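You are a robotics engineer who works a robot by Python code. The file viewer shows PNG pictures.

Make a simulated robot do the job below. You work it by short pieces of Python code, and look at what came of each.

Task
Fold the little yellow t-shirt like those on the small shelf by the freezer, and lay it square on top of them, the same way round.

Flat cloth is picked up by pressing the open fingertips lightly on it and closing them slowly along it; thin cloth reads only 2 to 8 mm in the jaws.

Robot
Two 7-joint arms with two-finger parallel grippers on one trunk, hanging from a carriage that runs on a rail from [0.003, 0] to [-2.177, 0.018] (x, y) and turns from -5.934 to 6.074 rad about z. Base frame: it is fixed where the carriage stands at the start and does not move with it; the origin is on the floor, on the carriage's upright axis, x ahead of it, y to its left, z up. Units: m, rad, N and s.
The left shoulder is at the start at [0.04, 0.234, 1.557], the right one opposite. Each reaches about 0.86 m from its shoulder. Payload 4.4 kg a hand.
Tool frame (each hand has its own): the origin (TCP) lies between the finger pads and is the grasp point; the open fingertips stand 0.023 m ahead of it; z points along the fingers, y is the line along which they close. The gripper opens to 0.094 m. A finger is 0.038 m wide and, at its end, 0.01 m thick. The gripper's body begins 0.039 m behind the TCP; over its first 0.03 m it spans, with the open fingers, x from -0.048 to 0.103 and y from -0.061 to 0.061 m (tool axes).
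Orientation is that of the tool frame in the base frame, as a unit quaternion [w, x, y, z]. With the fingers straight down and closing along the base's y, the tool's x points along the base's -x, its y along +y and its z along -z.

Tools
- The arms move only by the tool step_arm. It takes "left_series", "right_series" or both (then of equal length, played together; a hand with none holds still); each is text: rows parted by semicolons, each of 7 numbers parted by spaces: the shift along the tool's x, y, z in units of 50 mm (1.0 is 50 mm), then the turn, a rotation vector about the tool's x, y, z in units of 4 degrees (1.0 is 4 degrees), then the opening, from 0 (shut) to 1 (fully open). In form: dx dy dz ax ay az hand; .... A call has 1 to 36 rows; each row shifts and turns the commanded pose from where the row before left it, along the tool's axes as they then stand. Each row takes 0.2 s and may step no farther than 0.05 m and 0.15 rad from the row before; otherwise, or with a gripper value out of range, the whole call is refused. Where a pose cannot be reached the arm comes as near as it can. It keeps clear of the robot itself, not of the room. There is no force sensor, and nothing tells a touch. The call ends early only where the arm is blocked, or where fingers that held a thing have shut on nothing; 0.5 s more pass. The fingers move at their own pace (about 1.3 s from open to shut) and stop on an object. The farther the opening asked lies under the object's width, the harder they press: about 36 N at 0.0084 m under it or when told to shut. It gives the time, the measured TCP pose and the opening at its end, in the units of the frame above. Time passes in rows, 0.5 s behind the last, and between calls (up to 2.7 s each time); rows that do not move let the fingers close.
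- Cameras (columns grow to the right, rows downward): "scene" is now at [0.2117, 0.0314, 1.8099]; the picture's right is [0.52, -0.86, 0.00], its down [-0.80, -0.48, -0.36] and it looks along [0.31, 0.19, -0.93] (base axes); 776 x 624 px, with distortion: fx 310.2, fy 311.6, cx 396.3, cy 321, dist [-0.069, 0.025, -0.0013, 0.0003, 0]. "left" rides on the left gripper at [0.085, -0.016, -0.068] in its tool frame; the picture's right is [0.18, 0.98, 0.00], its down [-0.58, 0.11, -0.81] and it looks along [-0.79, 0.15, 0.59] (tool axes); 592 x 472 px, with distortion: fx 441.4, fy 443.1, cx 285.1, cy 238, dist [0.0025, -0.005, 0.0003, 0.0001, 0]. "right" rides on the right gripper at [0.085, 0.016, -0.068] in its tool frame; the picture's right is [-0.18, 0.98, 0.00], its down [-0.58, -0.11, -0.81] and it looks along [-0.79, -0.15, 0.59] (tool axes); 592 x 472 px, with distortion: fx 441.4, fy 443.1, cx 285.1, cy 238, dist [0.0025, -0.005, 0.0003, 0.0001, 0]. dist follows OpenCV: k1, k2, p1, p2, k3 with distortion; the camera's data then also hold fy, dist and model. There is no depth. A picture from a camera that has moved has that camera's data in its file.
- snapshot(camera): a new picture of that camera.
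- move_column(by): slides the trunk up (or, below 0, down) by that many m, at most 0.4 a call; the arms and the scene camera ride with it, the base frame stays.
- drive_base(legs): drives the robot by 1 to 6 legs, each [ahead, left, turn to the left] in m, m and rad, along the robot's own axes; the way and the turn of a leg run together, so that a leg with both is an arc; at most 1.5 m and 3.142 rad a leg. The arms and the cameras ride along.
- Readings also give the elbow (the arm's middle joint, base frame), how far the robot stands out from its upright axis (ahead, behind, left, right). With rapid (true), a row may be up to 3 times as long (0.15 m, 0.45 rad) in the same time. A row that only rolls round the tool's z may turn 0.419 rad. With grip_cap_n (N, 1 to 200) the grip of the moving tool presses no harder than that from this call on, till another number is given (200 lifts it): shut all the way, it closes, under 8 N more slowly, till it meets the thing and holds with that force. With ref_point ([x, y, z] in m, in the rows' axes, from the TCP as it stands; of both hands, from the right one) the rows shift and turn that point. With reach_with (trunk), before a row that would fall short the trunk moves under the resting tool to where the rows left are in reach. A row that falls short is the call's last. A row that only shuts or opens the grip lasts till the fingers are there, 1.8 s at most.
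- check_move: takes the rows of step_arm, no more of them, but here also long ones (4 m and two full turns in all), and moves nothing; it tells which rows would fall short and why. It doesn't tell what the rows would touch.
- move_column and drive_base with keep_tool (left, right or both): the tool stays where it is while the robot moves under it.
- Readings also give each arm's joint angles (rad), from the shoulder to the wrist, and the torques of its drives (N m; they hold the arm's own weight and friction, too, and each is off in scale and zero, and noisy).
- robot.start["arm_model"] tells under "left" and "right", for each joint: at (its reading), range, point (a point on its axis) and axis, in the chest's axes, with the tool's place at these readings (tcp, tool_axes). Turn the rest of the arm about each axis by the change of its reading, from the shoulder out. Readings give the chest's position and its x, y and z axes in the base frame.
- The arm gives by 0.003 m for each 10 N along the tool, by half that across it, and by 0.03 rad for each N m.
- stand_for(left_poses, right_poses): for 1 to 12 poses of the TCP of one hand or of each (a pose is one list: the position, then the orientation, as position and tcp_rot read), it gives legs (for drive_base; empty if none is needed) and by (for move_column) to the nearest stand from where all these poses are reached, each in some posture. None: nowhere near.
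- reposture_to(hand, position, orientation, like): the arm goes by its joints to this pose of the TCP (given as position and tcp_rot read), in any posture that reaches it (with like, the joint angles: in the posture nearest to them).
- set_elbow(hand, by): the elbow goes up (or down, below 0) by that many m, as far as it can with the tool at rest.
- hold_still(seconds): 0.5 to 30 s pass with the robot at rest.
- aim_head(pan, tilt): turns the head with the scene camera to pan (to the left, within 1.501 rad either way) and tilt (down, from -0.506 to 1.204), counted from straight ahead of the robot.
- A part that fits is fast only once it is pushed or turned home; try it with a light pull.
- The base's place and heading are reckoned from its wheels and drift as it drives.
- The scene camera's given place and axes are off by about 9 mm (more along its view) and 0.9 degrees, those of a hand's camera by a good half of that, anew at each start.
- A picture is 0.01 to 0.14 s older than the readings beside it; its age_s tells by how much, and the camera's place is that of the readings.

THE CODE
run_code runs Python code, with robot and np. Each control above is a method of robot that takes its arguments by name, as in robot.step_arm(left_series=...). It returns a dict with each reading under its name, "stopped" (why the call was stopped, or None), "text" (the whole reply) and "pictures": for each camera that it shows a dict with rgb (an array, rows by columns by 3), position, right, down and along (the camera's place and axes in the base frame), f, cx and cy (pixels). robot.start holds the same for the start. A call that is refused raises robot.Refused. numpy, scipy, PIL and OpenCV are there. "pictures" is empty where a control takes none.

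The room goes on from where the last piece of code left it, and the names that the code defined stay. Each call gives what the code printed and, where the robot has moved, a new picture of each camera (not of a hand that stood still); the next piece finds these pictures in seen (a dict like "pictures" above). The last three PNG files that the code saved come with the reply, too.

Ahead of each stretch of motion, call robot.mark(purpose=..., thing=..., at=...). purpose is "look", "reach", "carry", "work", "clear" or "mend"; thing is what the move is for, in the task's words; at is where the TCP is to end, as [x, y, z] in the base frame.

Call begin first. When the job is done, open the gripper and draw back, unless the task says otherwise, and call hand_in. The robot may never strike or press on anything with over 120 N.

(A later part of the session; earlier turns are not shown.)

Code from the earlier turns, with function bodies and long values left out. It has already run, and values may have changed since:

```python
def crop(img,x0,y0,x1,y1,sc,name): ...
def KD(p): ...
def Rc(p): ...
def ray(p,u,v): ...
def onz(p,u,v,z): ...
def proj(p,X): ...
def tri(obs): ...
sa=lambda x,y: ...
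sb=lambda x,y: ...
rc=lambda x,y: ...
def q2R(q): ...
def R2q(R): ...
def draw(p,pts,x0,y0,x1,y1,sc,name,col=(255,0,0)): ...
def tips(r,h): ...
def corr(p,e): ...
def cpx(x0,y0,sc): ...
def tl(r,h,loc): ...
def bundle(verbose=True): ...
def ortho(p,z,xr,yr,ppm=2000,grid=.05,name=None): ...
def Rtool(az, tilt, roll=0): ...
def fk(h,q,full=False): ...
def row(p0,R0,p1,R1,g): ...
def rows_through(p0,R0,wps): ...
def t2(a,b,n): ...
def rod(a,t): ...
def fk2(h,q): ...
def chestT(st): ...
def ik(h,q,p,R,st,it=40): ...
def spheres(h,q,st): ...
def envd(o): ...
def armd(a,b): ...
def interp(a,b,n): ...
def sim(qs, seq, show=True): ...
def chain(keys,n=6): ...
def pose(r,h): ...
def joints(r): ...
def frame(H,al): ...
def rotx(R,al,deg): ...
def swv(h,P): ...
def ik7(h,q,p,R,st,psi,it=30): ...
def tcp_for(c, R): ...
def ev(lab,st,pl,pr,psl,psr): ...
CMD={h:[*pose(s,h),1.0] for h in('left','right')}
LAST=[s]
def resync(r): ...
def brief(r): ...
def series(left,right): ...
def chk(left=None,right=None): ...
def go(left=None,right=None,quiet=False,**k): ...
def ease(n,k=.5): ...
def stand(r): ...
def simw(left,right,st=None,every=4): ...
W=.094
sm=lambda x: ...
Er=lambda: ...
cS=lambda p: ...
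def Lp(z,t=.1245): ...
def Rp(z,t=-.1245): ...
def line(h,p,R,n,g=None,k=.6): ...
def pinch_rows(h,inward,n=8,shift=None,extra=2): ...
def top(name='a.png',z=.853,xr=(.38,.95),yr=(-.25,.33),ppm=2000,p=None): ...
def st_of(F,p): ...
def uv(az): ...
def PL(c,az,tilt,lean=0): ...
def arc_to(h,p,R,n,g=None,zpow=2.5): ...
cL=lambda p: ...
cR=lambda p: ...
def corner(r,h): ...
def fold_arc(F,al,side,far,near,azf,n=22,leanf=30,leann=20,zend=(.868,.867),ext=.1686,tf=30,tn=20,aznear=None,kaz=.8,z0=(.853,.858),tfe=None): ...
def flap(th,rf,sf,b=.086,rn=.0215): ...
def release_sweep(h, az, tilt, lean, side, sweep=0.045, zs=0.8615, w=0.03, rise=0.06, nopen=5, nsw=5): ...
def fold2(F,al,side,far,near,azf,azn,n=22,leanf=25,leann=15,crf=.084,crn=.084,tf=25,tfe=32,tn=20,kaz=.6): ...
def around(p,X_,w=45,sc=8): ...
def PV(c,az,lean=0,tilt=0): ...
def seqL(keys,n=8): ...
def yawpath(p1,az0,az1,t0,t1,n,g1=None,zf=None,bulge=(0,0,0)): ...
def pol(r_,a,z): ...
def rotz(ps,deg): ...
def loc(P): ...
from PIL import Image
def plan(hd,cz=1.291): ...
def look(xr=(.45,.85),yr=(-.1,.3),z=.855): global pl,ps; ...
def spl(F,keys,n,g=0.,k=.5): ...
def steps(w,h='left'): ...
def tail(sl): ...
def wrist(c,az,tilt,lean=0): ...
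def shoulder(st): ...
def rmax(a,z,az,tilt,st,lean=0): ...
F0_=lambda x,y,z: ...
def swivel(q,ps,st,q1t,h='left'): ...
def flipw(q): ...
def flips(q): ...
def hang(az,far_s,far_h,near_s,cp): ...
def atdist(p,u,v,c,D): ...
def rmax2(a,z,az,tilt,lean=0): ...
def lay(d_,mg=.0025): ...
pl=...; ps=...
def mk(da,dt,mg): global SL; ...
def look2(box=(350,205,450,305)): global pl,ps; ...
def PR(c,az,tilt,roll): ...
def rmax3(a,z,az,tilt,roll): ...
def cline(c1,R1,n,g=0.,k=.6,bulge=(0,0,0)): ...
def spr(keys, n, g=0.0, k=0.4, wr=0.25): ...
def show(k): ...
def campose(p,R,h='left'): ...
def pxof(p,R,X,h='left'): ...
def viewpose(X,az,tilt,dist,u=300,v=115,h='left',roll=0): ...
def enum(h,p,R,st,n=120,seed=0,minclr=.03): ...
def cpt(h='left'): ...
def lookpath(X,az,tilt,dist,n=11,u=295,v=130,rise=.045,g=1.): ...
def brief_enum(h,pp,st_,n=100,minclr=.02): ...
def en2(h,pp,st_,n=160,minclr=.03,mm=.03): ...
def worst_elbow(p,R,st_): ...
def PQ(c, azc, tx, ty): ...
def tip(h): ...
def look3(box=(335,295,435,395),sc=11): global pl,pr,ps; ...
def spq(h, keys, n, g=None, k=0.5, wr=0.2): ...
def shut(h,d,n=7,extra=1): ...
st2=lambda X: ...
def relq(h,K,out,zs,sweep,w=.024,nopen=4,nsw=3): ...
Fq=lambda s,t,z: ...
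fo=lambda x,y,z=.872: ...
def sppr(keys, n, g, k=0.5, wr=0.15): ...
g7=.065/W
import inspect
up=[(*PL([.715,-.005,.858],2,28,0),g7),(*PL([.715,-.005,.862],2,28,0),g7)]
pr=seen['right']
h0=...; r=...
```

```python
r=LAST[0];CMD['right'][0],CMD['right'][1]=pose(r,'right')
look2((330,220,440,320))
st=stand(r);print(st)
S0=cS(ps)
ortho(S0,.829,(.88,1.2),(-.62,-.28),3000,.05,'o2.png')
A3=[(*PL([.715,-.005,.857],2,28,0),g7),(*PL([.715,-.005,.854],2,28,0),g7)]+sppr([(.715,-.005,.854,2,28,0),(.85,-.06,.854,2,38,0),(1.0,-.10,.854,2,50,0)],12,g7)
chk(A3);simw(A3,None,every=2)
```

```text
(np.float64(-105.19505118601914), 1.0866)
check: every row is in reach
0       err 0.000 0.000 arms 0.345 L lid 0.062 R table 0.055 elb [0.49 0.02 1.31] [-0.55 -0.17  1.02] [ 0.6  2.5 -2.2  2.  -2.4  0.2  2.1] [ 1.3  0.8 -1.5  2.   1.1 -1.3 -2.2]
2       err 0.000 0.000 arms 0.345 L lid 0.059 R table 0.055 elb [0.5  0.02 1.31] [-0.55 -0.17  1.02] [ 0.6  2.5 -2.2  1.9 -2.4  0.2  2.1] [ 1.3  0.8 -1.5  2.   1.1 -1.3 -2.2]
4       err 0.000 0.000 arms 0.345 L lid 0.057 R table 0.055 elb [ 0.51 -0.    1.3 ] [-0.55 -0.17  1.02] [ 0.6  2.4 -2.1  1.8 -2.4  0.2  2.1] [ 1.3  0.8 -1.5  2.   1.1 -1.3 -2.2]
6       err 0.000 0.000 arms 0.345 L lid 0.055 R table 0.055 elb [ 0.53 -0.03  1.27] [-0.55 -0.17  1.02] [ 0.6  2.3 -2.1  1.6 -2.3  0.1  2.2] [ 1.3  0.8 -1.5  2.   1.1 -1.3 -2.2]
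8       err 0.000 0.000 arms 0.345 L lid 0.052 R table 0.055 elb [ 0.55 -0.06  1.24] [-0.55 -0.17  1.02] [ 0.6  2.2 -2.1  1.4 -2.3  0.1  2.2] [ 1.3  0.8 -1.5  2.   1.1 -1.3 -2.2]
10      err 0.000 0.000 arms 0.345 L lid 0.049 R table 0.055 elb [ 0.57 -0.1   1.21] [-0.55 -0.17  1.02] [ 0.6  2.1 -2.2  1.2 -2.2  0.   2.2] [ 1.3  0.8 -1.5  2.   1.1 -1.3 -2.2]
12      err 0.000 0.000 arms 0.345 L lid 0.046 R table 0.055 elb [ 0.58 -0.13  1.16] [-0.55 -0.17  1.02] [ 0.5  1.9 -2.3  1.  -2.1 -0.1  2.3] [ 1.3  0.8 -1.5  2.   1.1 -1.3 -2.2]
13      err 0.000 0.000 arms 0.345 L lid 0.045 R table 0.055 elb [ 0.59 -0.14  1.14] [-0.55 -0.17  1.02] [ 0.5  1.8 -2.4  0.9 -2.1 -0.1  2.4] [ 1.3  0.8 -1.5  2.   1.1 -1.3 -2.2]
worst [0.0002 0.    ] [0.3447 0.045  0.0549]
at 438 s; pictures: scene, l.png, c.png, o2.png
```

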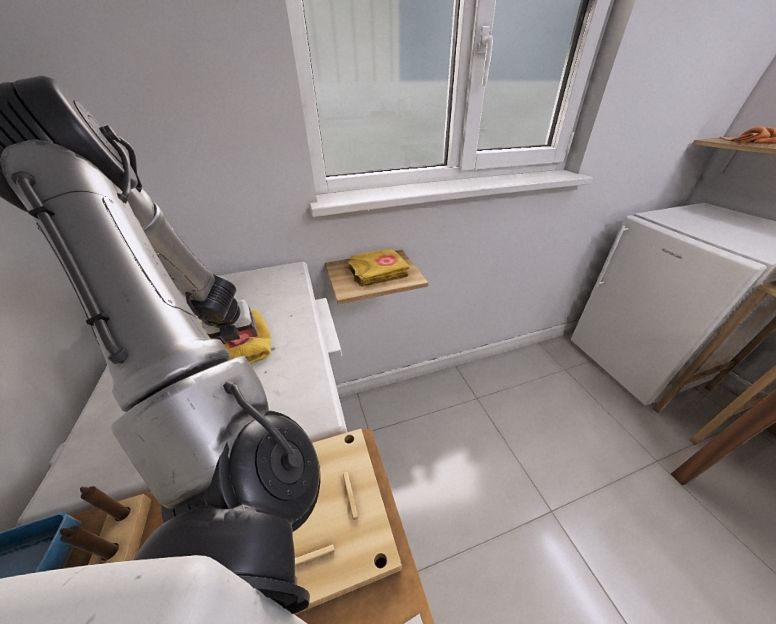

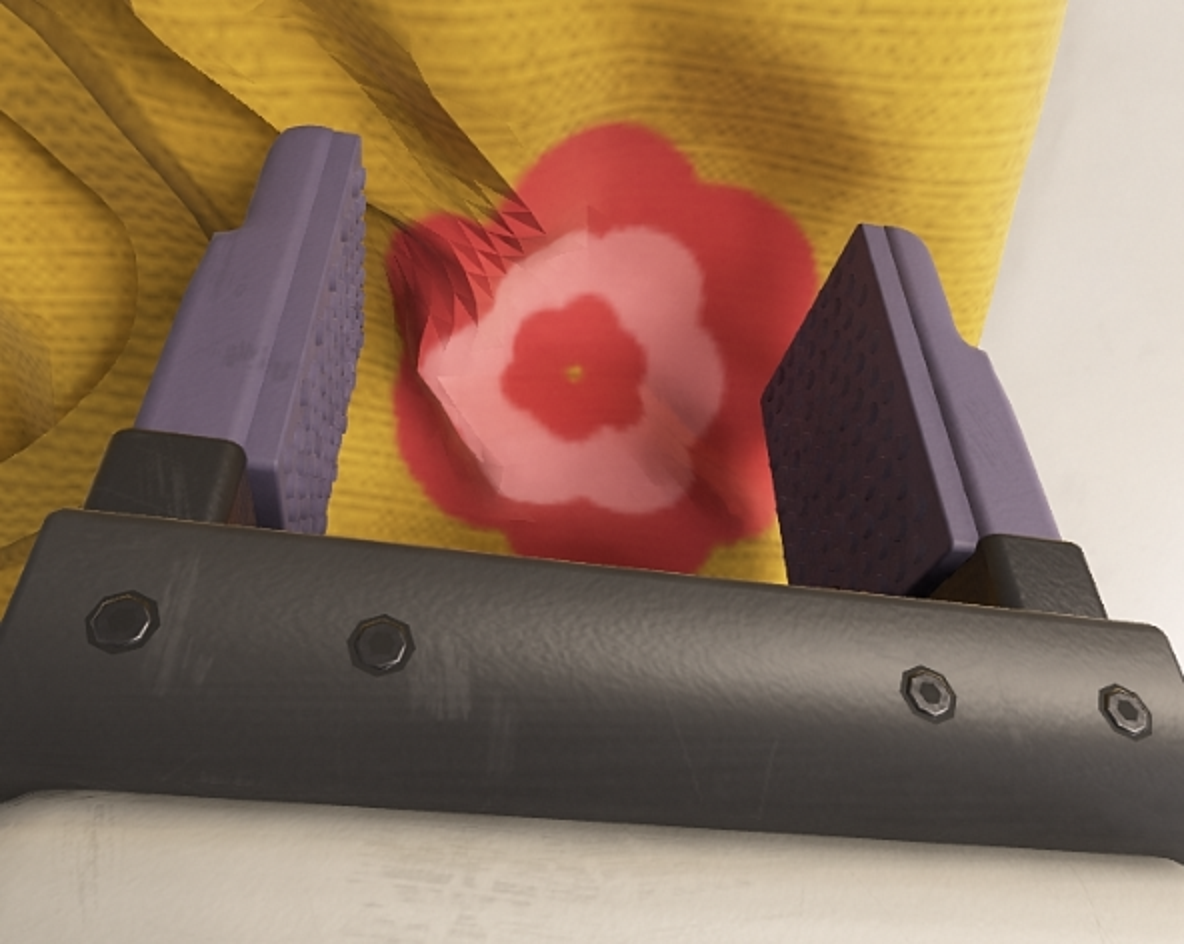

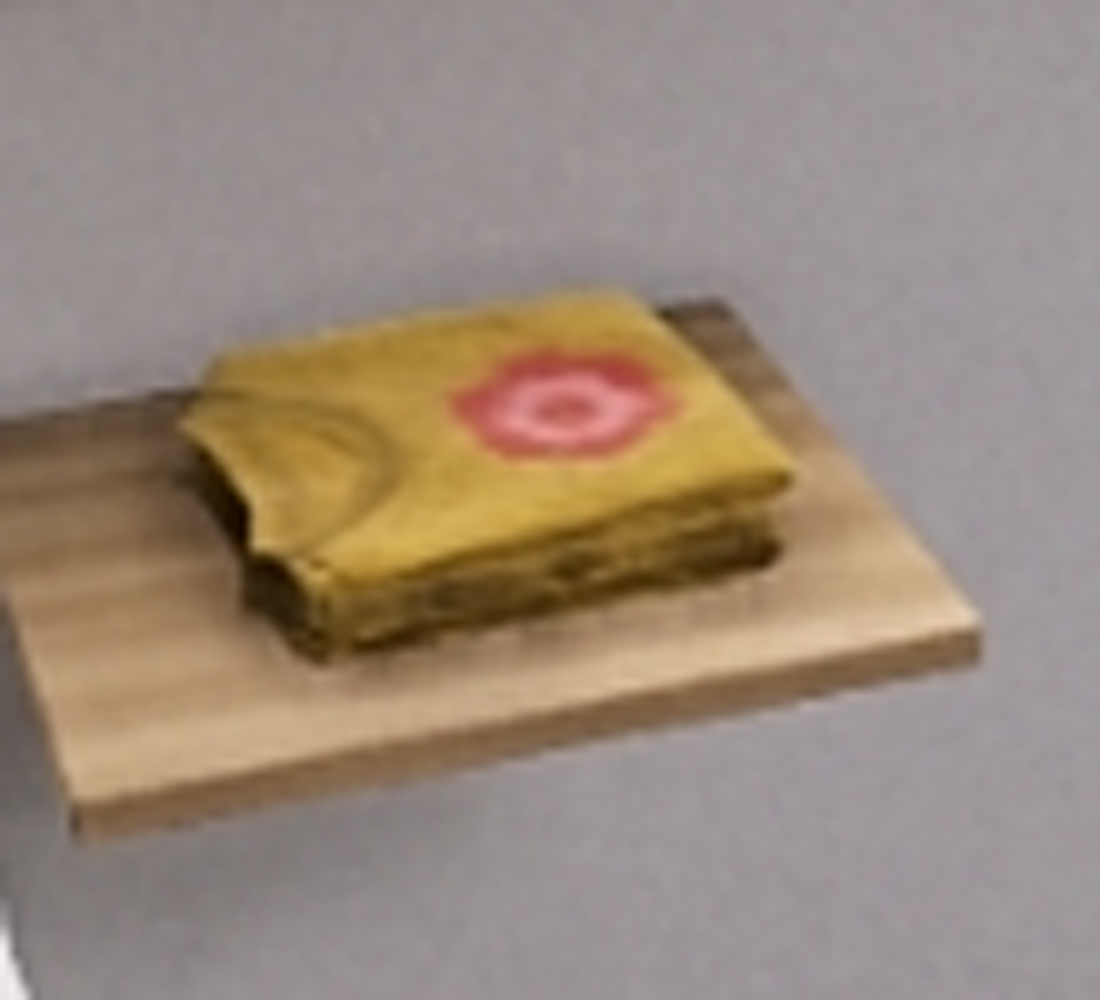

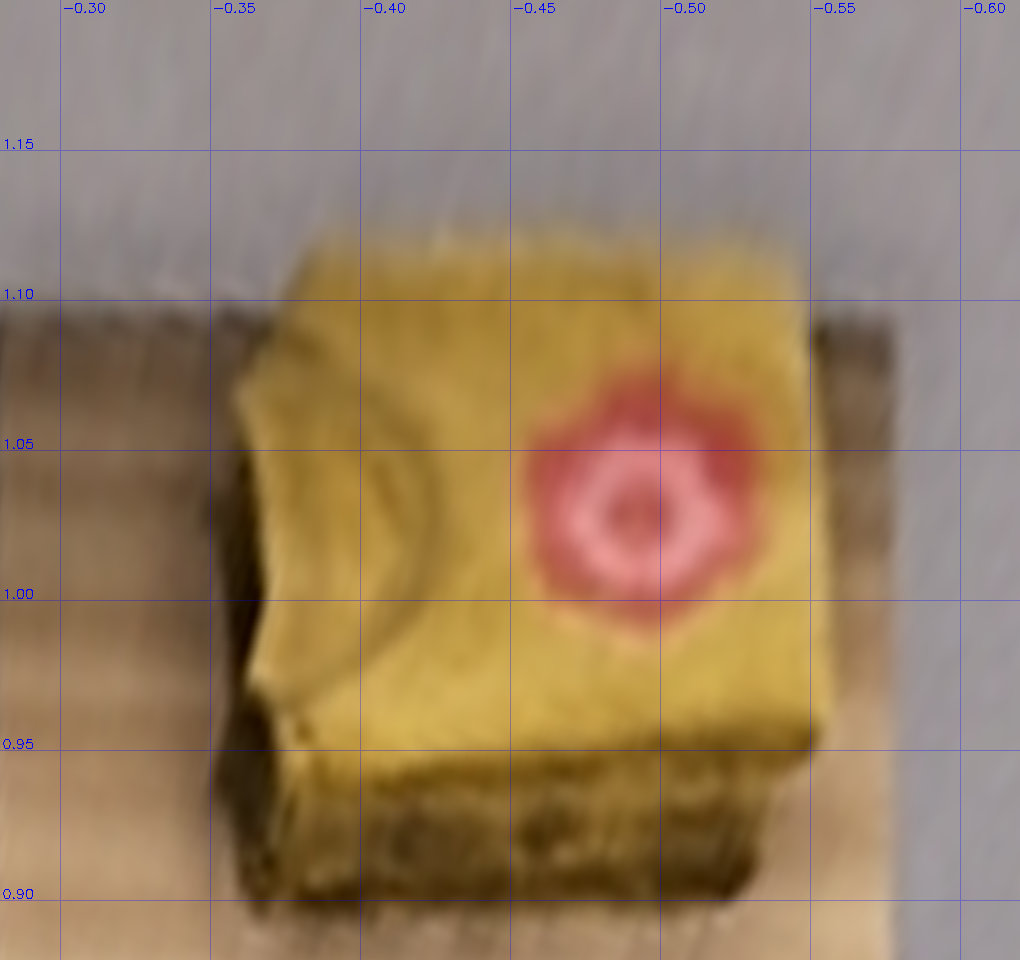

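```python
robot.mark(purpose='carry',thing='little yellow t-shirt',at=[float(v) for v in A3[-1][0]])
r=go(A3)
look2((220,225,330,325))
ortho(cS(ps),.865,(.84,1.14),(-.26,.08),3000,.05,'o.png')
```

```text
t 441.2 stopped None base [-0.0011, 0.0003, -1.836] chest [-0.0, -0.0002, 1.0864]
left [ 0.9946 -0.1018  0.8844] dev mm [ 0.  -1.6  1.1] deg 0.15 w 0.065 elb [0.585, -0.143, 1.143] 
   q [0.471, 1.827, -2.41, 0.862, -2.026, -0.164, 2.358] tau [-7.37, 17.64, -3.48, -8.02, 0.14, 0.62, -0.07]
right [-0.3063 -0.4473  0.8535] dev mm [ 0.1 -0.2  0.2] deg 0.00 w 0.0417 elb [-0.55, -0.173, 1.017] 
   q [1.309, 0.815, -1.484, 2.021, 1.072, -1.347, -2.15] tau [20.09, 4.18, 7.19, 1.21, -0.8, 0.09, 0.18]
at 442 s; pictures: scene, left, l.png, c.png, o.png
```

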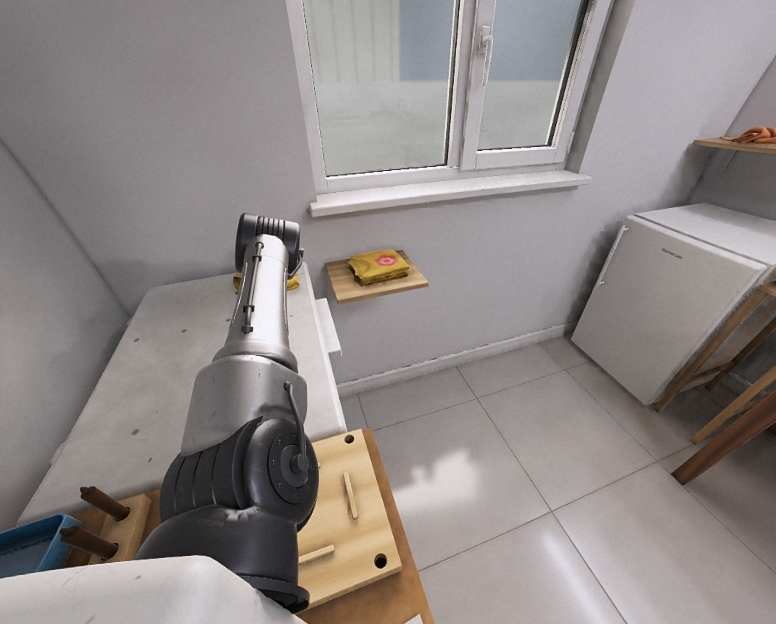

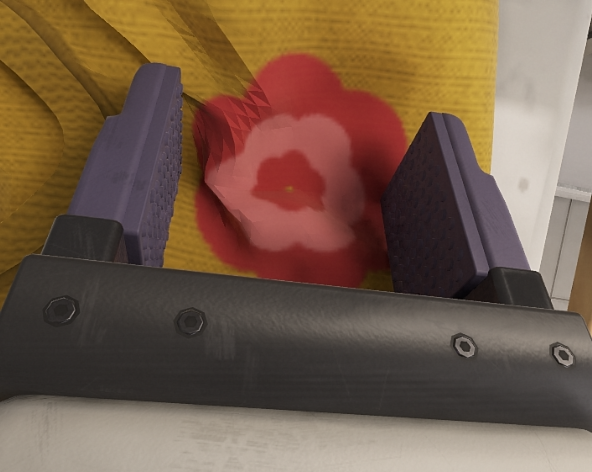

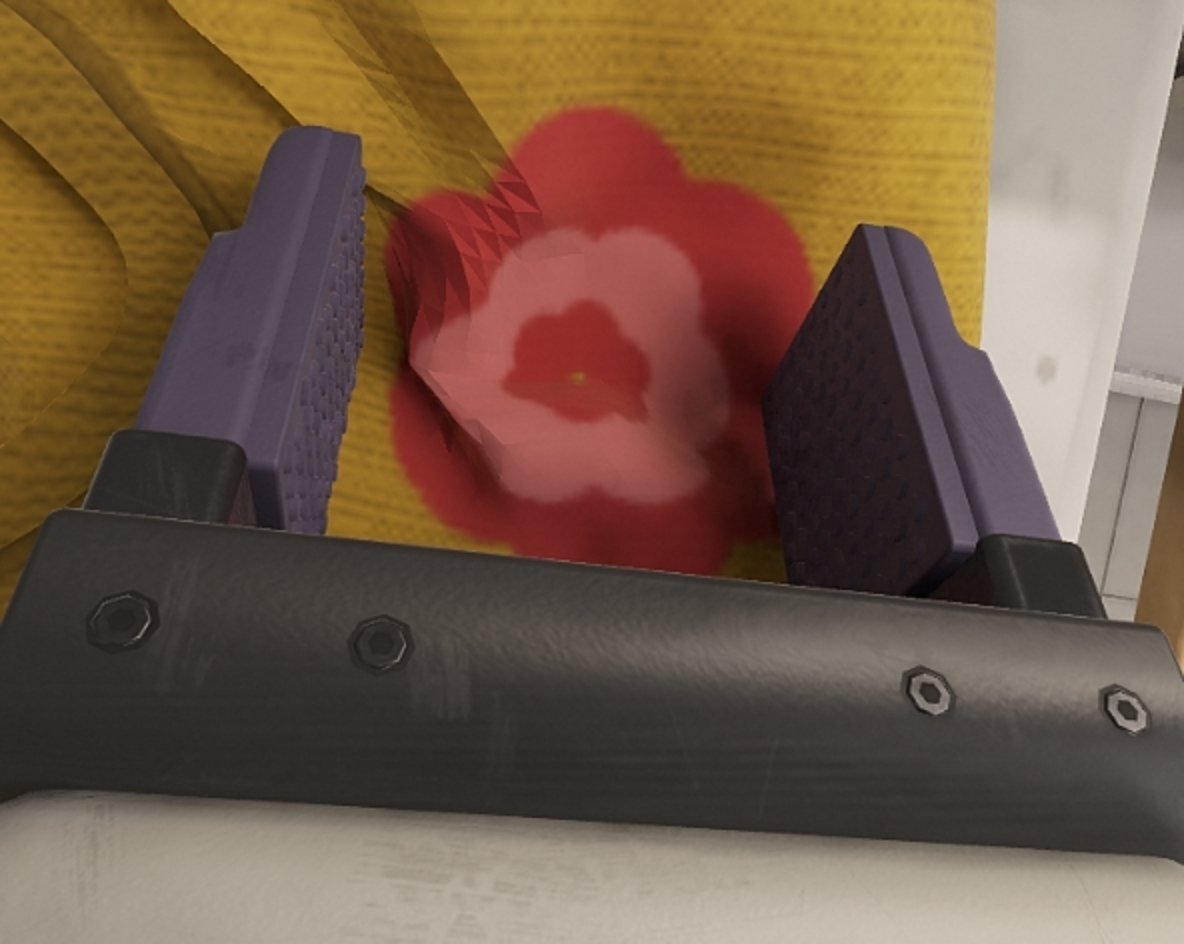

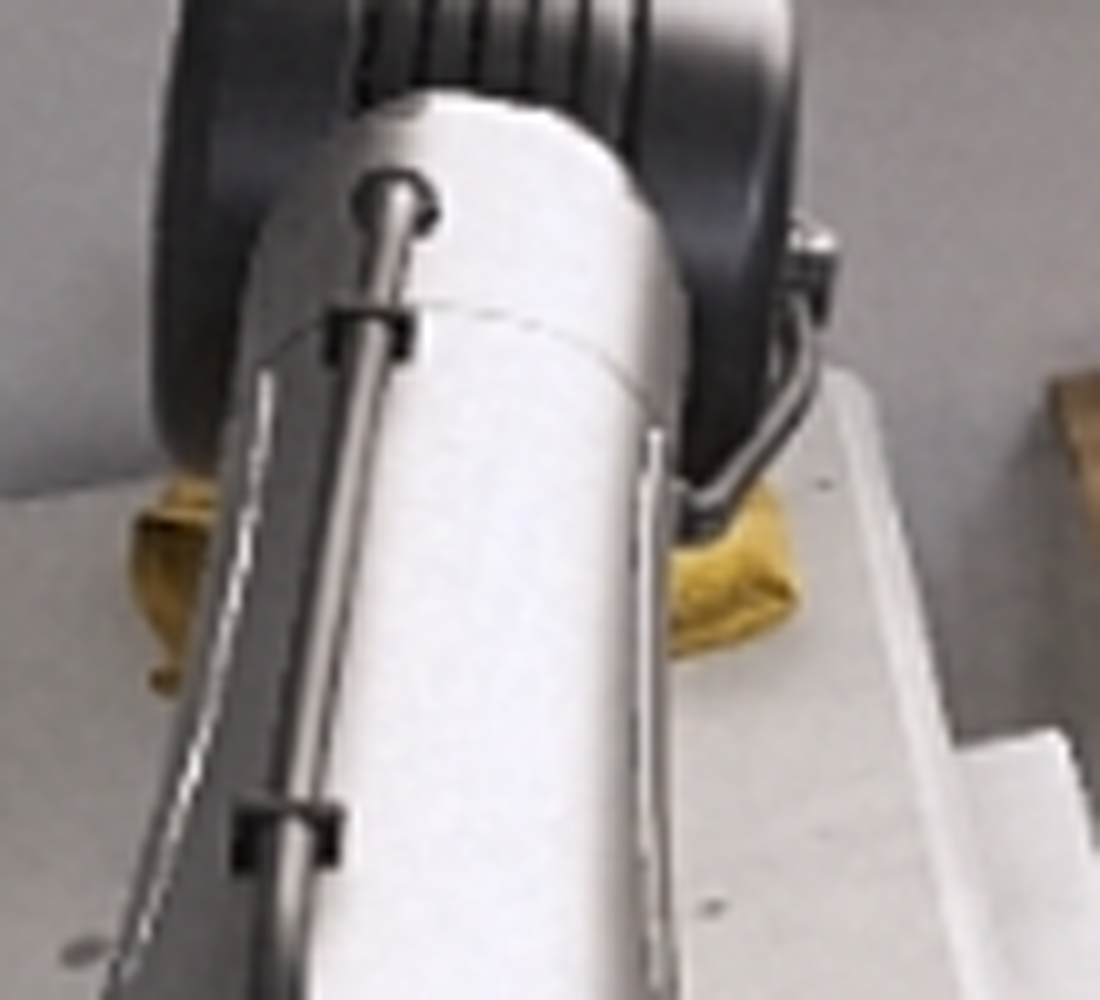

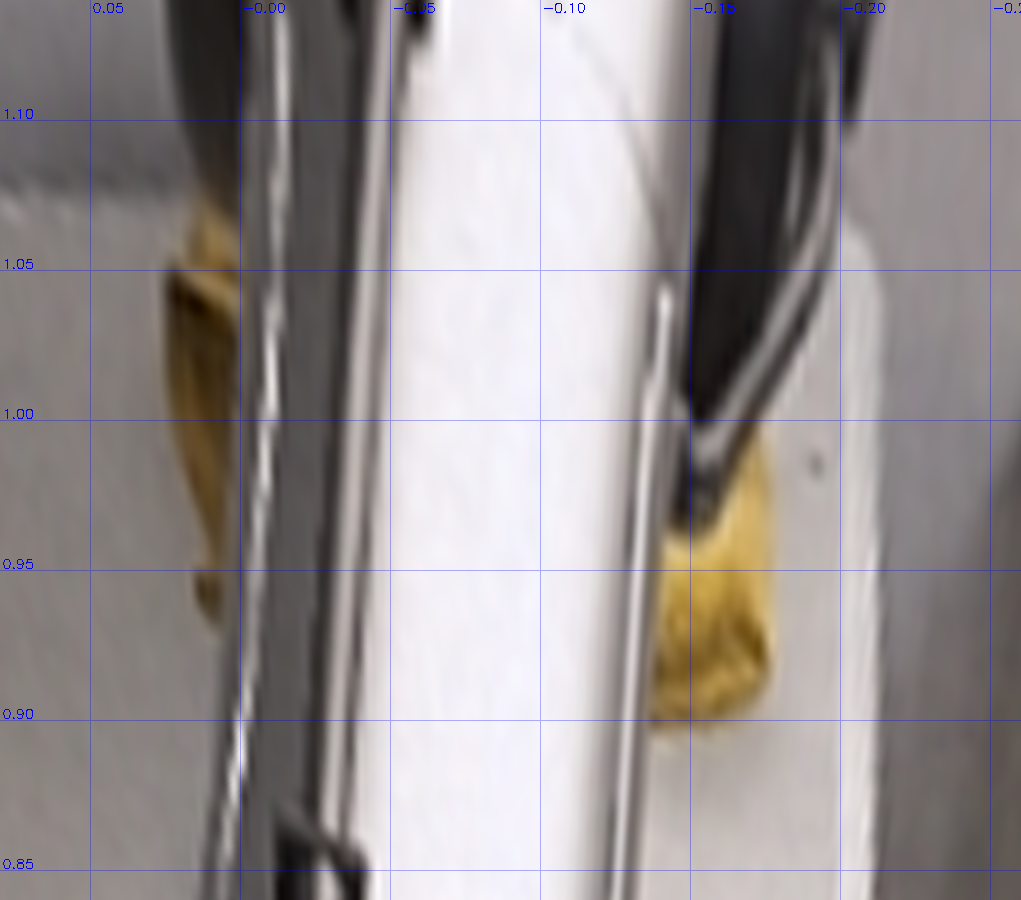

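```python
H=sppr([(1.0,-.10,.854,2,50,0),(.999,-.101,.878,2,50,0),(.99,-.125,.902,-1,52,0),(.975,-.168,.905,-6,55,0)],8,g7)
H=[(p,R,g7+(0.056/W-g7)*np.clip((i-2)/5,0,1)) for i,(p,R,g) in enumerate(H)]
t=chk(H)
if 'every row' in t:
    robot.mark(purpose='reach',thing='little yellow t-shirt',at=[float(v) for v in PL([.975,-.168,.856],-6,55,0)[0]])
    r=go(H)
    look2((220,225,330,325))
    ortho(cL(pl),.862,(.88,1.12),(-.26,-.04),4000,.02,'o.png')
```

```text
check: every row is in reach
t 444.2 stopped None base [-0.0011, 0.0003, -1.836] chest [-0.0001, -0.0001, 1.0867]
left [ 0.9662 -0.1689  0.9336] dev mm [-0.9 -1.7 -0.2] deg 0.39 w 0.0552 elb [0.571, -0.087, 1.208] 
   q [0.641, 2.089, -1.977, 1.14, -2.335, 0.162, 2.086] tau [-8.92, 15.31, 3.19, -8.9, -0.07, 0.44, -0.03]
right [-0.3065 -0.4472  0.8534] dev mm [-0.1 -0.1  0.1] deg 0.00 w 0.0417 elb [-0.55, -0.173, 1.017] 
   q [1.309, 0.815, -1.484, 2.021, 1.07, -1.346, -2.15] tau [19.83, 3.8, 7.13, 1.17, -0.79, 0.1, 0.19]
at 444 s; pictures: scene, left, l.png, c.png, o.png
```

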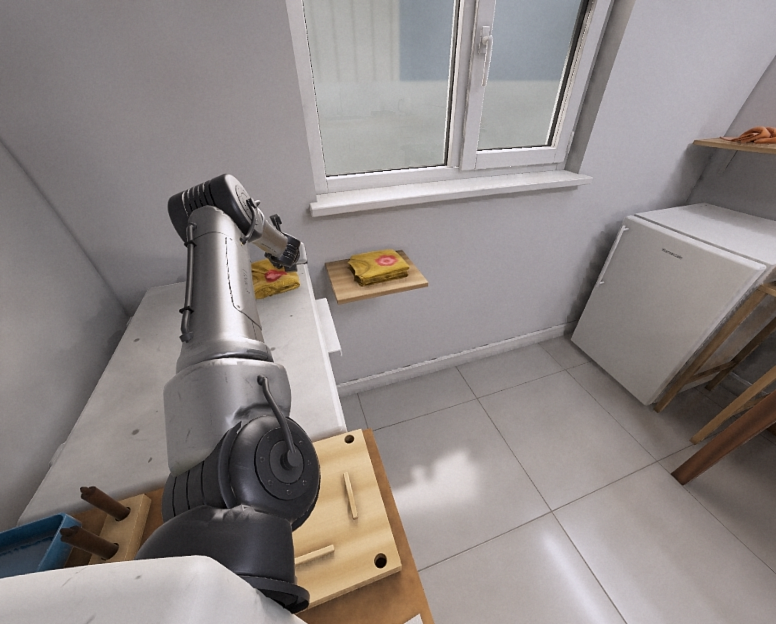

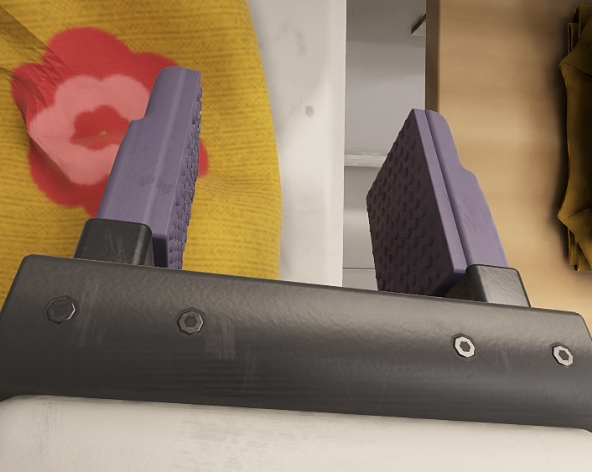

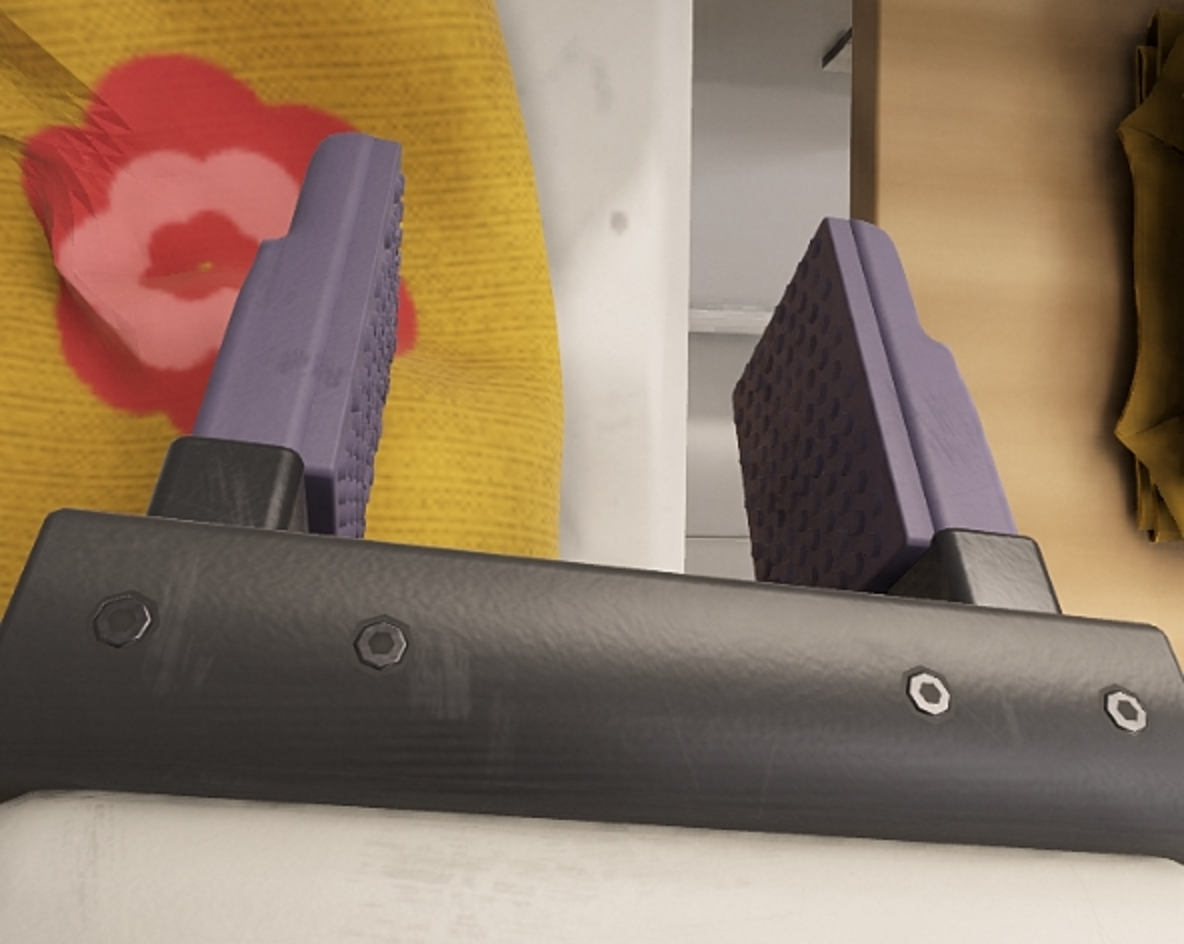

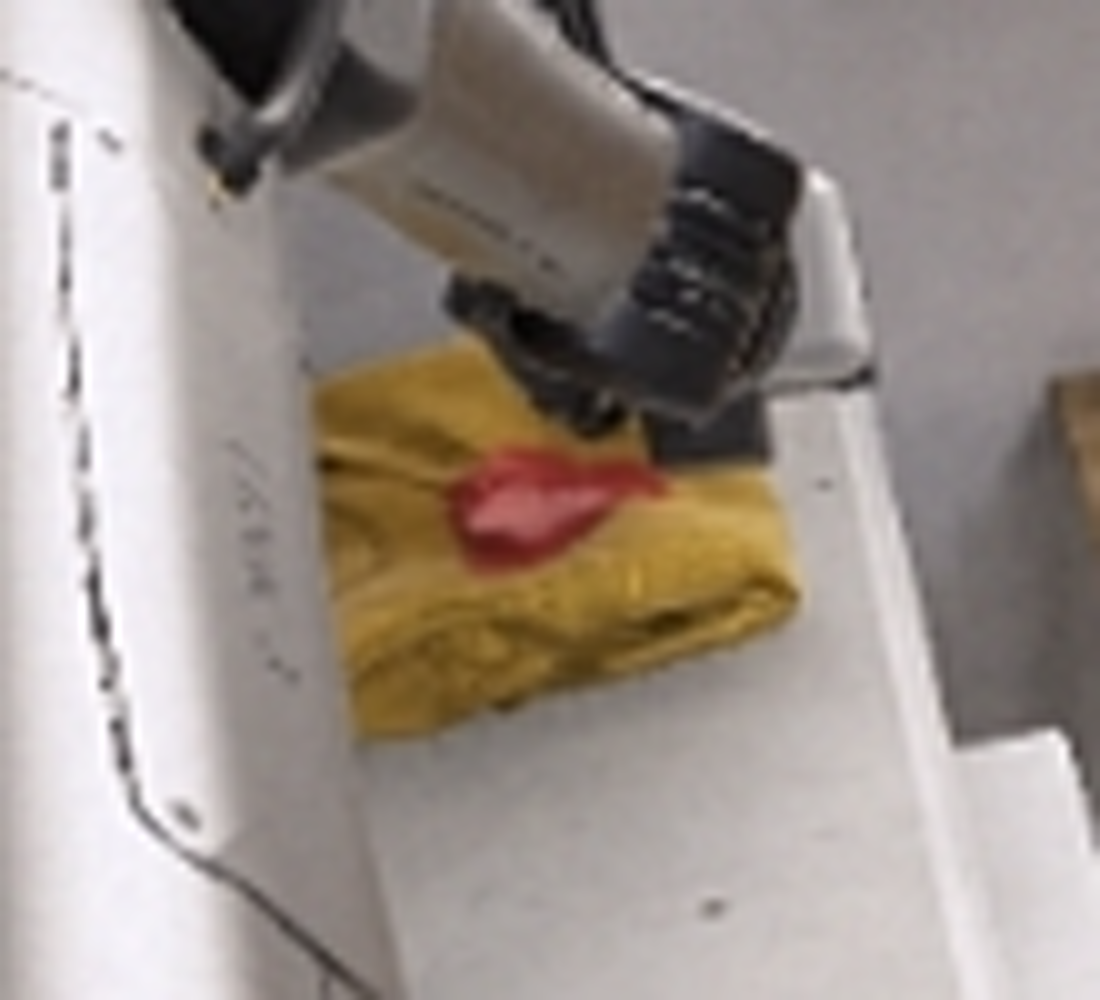

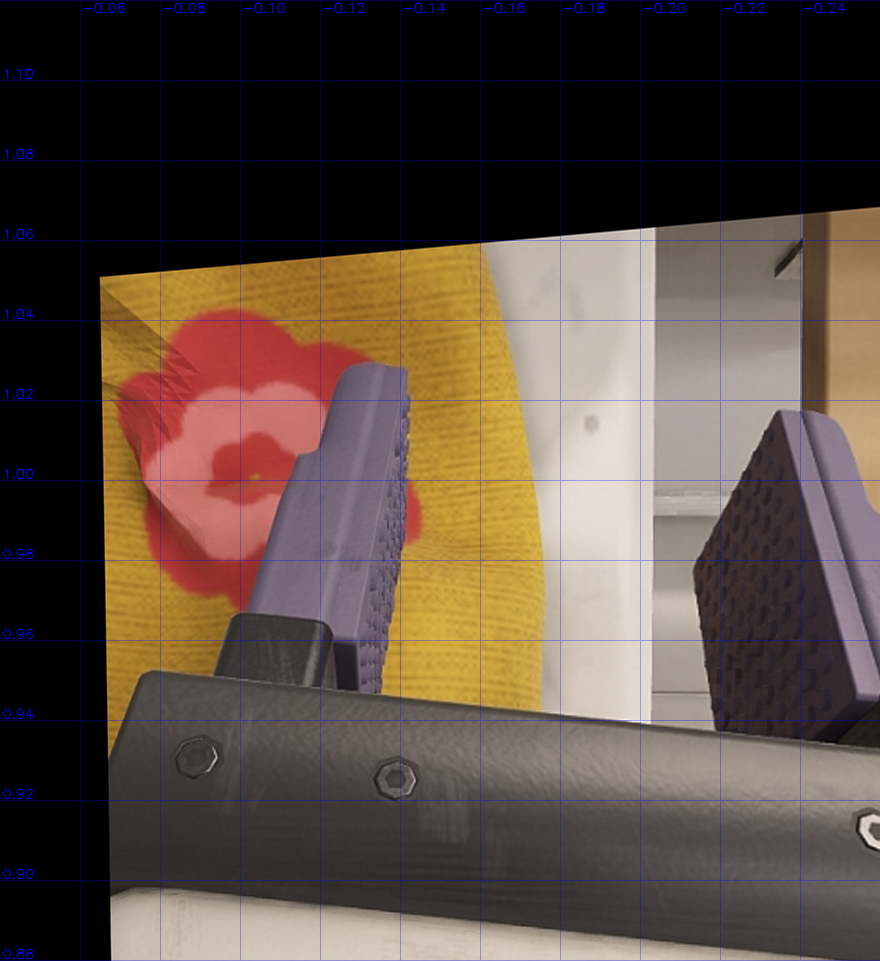

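```python
AZ,TL=-6,52
inw=uv(AZ+90)
w0=.046
cin=np.array([.970,-.149,0])          # inner pad's face, low corner
Cc=cin-inw*w0/2
D=sppr([(.975,-.168,.905,-6,55,0),(*Cc[:2],.878,AZ,TL,0),(*Cc[:2],.8545,AZ,TL,0)],6,w0/W)
D=[(p,R,(.056+(w0-.056)*min(1,(i+1)/2))/W) for i,(p,R,g) in enumerate(D)]
sv=list(CMD['left']);CMD['left']=list(D[-1])
Pn=shut('left',inw*(w0-.006)/2,n=7,extra=2)
CMD['left']=sv
t=chk(D+Pn)
print('end corner',(Pn[-1][0]+Pn[-1][1]@np.array([-.019,0,.023])).round(4))
for tl_ in (55,62,68,72,78):
    print(tl_,[round(rmax3(-26,z,az,tl_,0),4) for z,az in((.845,-10),(.845,-18),(.845,-26),(.885,-10),(.885,-18))])
if 'every row' in t:
    r=go(D+Pn,grip_cap_n=18)
    look2((220,225,330,325))
```

```text
check: every row is in reach
end corner [ 0.9697 -0.152   0.8545]
55 [1.0632, 1.0683, 1.0701, 1.0689, 1.074]
62 [1.0728, 1.0785, 1.0805, 1.0796, 1.0853]
68 [1.0786, 1.0847, 1.087, 1.0864, 1.0926]
72 [1.0812, 1.0876, 1.0899, 1.0897, 1.0961]
78 [1.083, 1.0897, 1.0921, 1.0926, 1.0993]
t 448.2 stopped None base [-0.0011, 0.0003, -1.836] chest [0.0002, -0.0001, 1.0867]
left [ 0.9636 -0.1525  0.8843] dev mm [ 0.3 -1.2  0.7] deg 0.36 w 0.0031 elb [0.58, -0.076, 1.177] 
   q [0.81, 2.046, -2.124, 1.1, -2.347, 0.147, 2.058] tau [-8.75, 11.84, 2.13, -7.73, -0.07, 0.5, -0.13]
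right [-0.3061 -0.4472  0.8533] dev mm [ 0.3 -0.1  0. ] deg 0.00 w 0.0417 elb [-0.55, -0.173, 1.017] 
   q [1.309, 0.815, -1.484, 2.021, 1.07, -1.346, -2.15] tau [19.85, 3.5, 7.09, 1.05, -0.81, 0.08, 0.23]
at 448 s; pictures: scene, left, l.png, c.png
```

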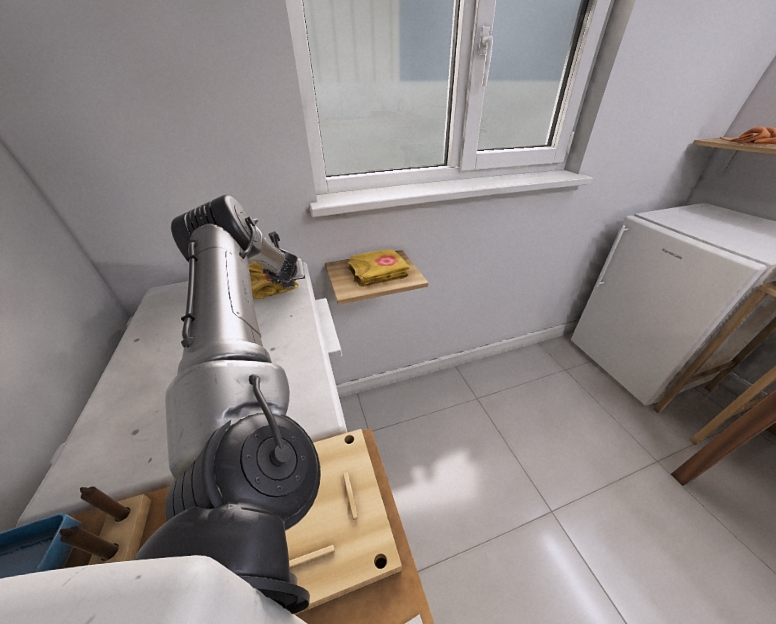

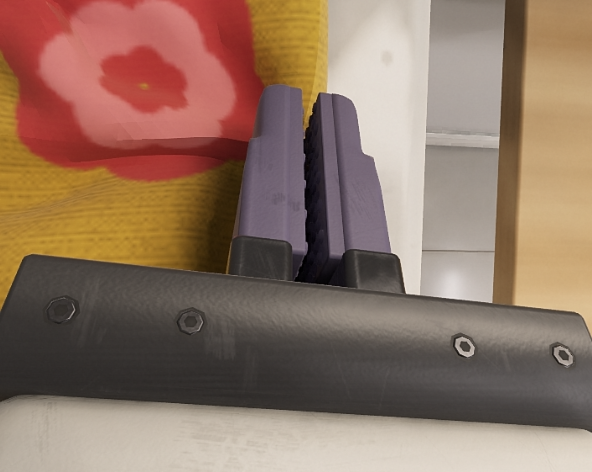

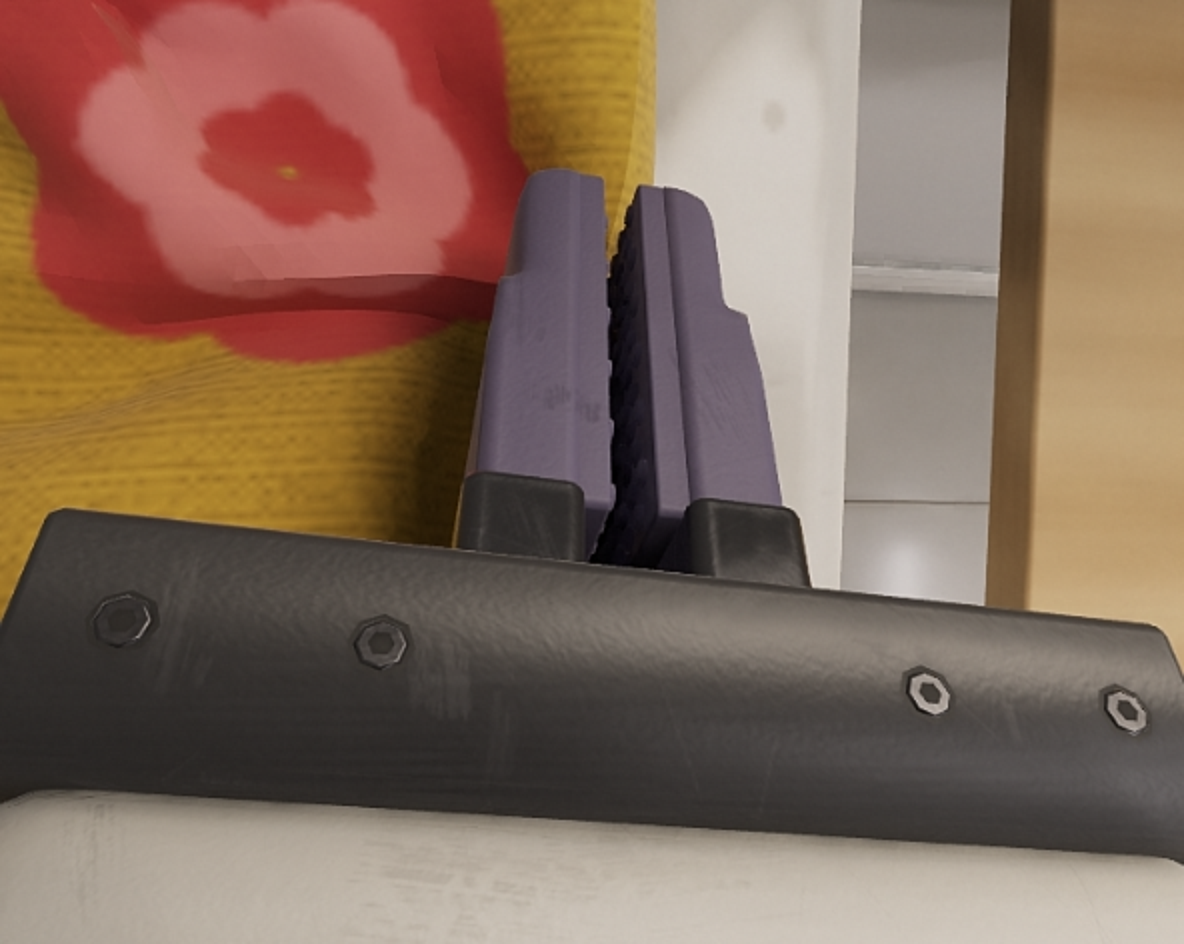

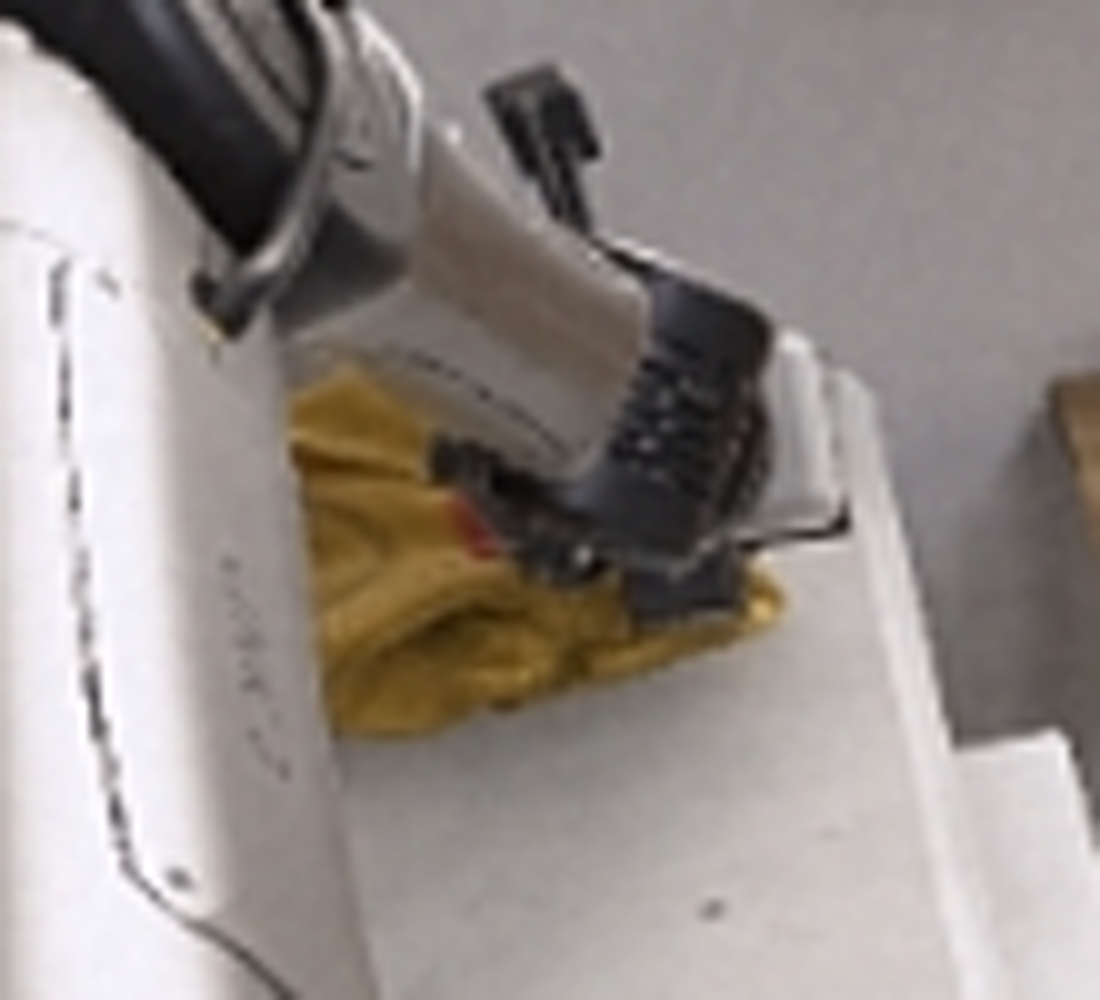

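```python
c0=cpt()
K=[(*c0,-6,52,0),(.982,-.195,.874,-7,56,0),(1.008,-.275,.885,-9,63,0)]
B1=spr(K,10,0.)
t=chk(B1)
if 'every row' in t:
    robot.mark(purpose='carry',thing='little yellow t-shirt',at=[float(v) for v in PR([.98,-.472,.852],-18,72,0)[0]])
    r=go(B1)
    look2((250,220,370,320))
```

```text
check: every row is in reach
t 450.7 stopped None base [-0.0011, 0.0002, -1.836] chest [-0.0001, -0.0001, 1.0866]
left [ 0.9951 -0.2752  0.9119] dev mm [-1.2 -2.1 -0.5] deg 0.37 w 0.0034 elb [0.586, -0.14, 1.137] 
   q [0.73, 1.857, -1.899, 0.862, -2.388, 0.274, 2.037] tau [-3.56, 15.41, 3.13, -9.38, -0.12, 0.42, -0.03]
right [-0.3065 -0.4473  0.8535] dev mm [-0.1 -0.2  0.2] deg 0.00 w 0.0417 elb [-0.55, -0.173, 1.017] 
   q [1.309, 0.815, -1.484, 2.021, 1.072, -1.346, -2.15] tau [19.26, 3.86, 6.63, 1.01, -0.72, 0.12, 0.2]
at 451 s; pictures: scene, left, l.png, c.png
```

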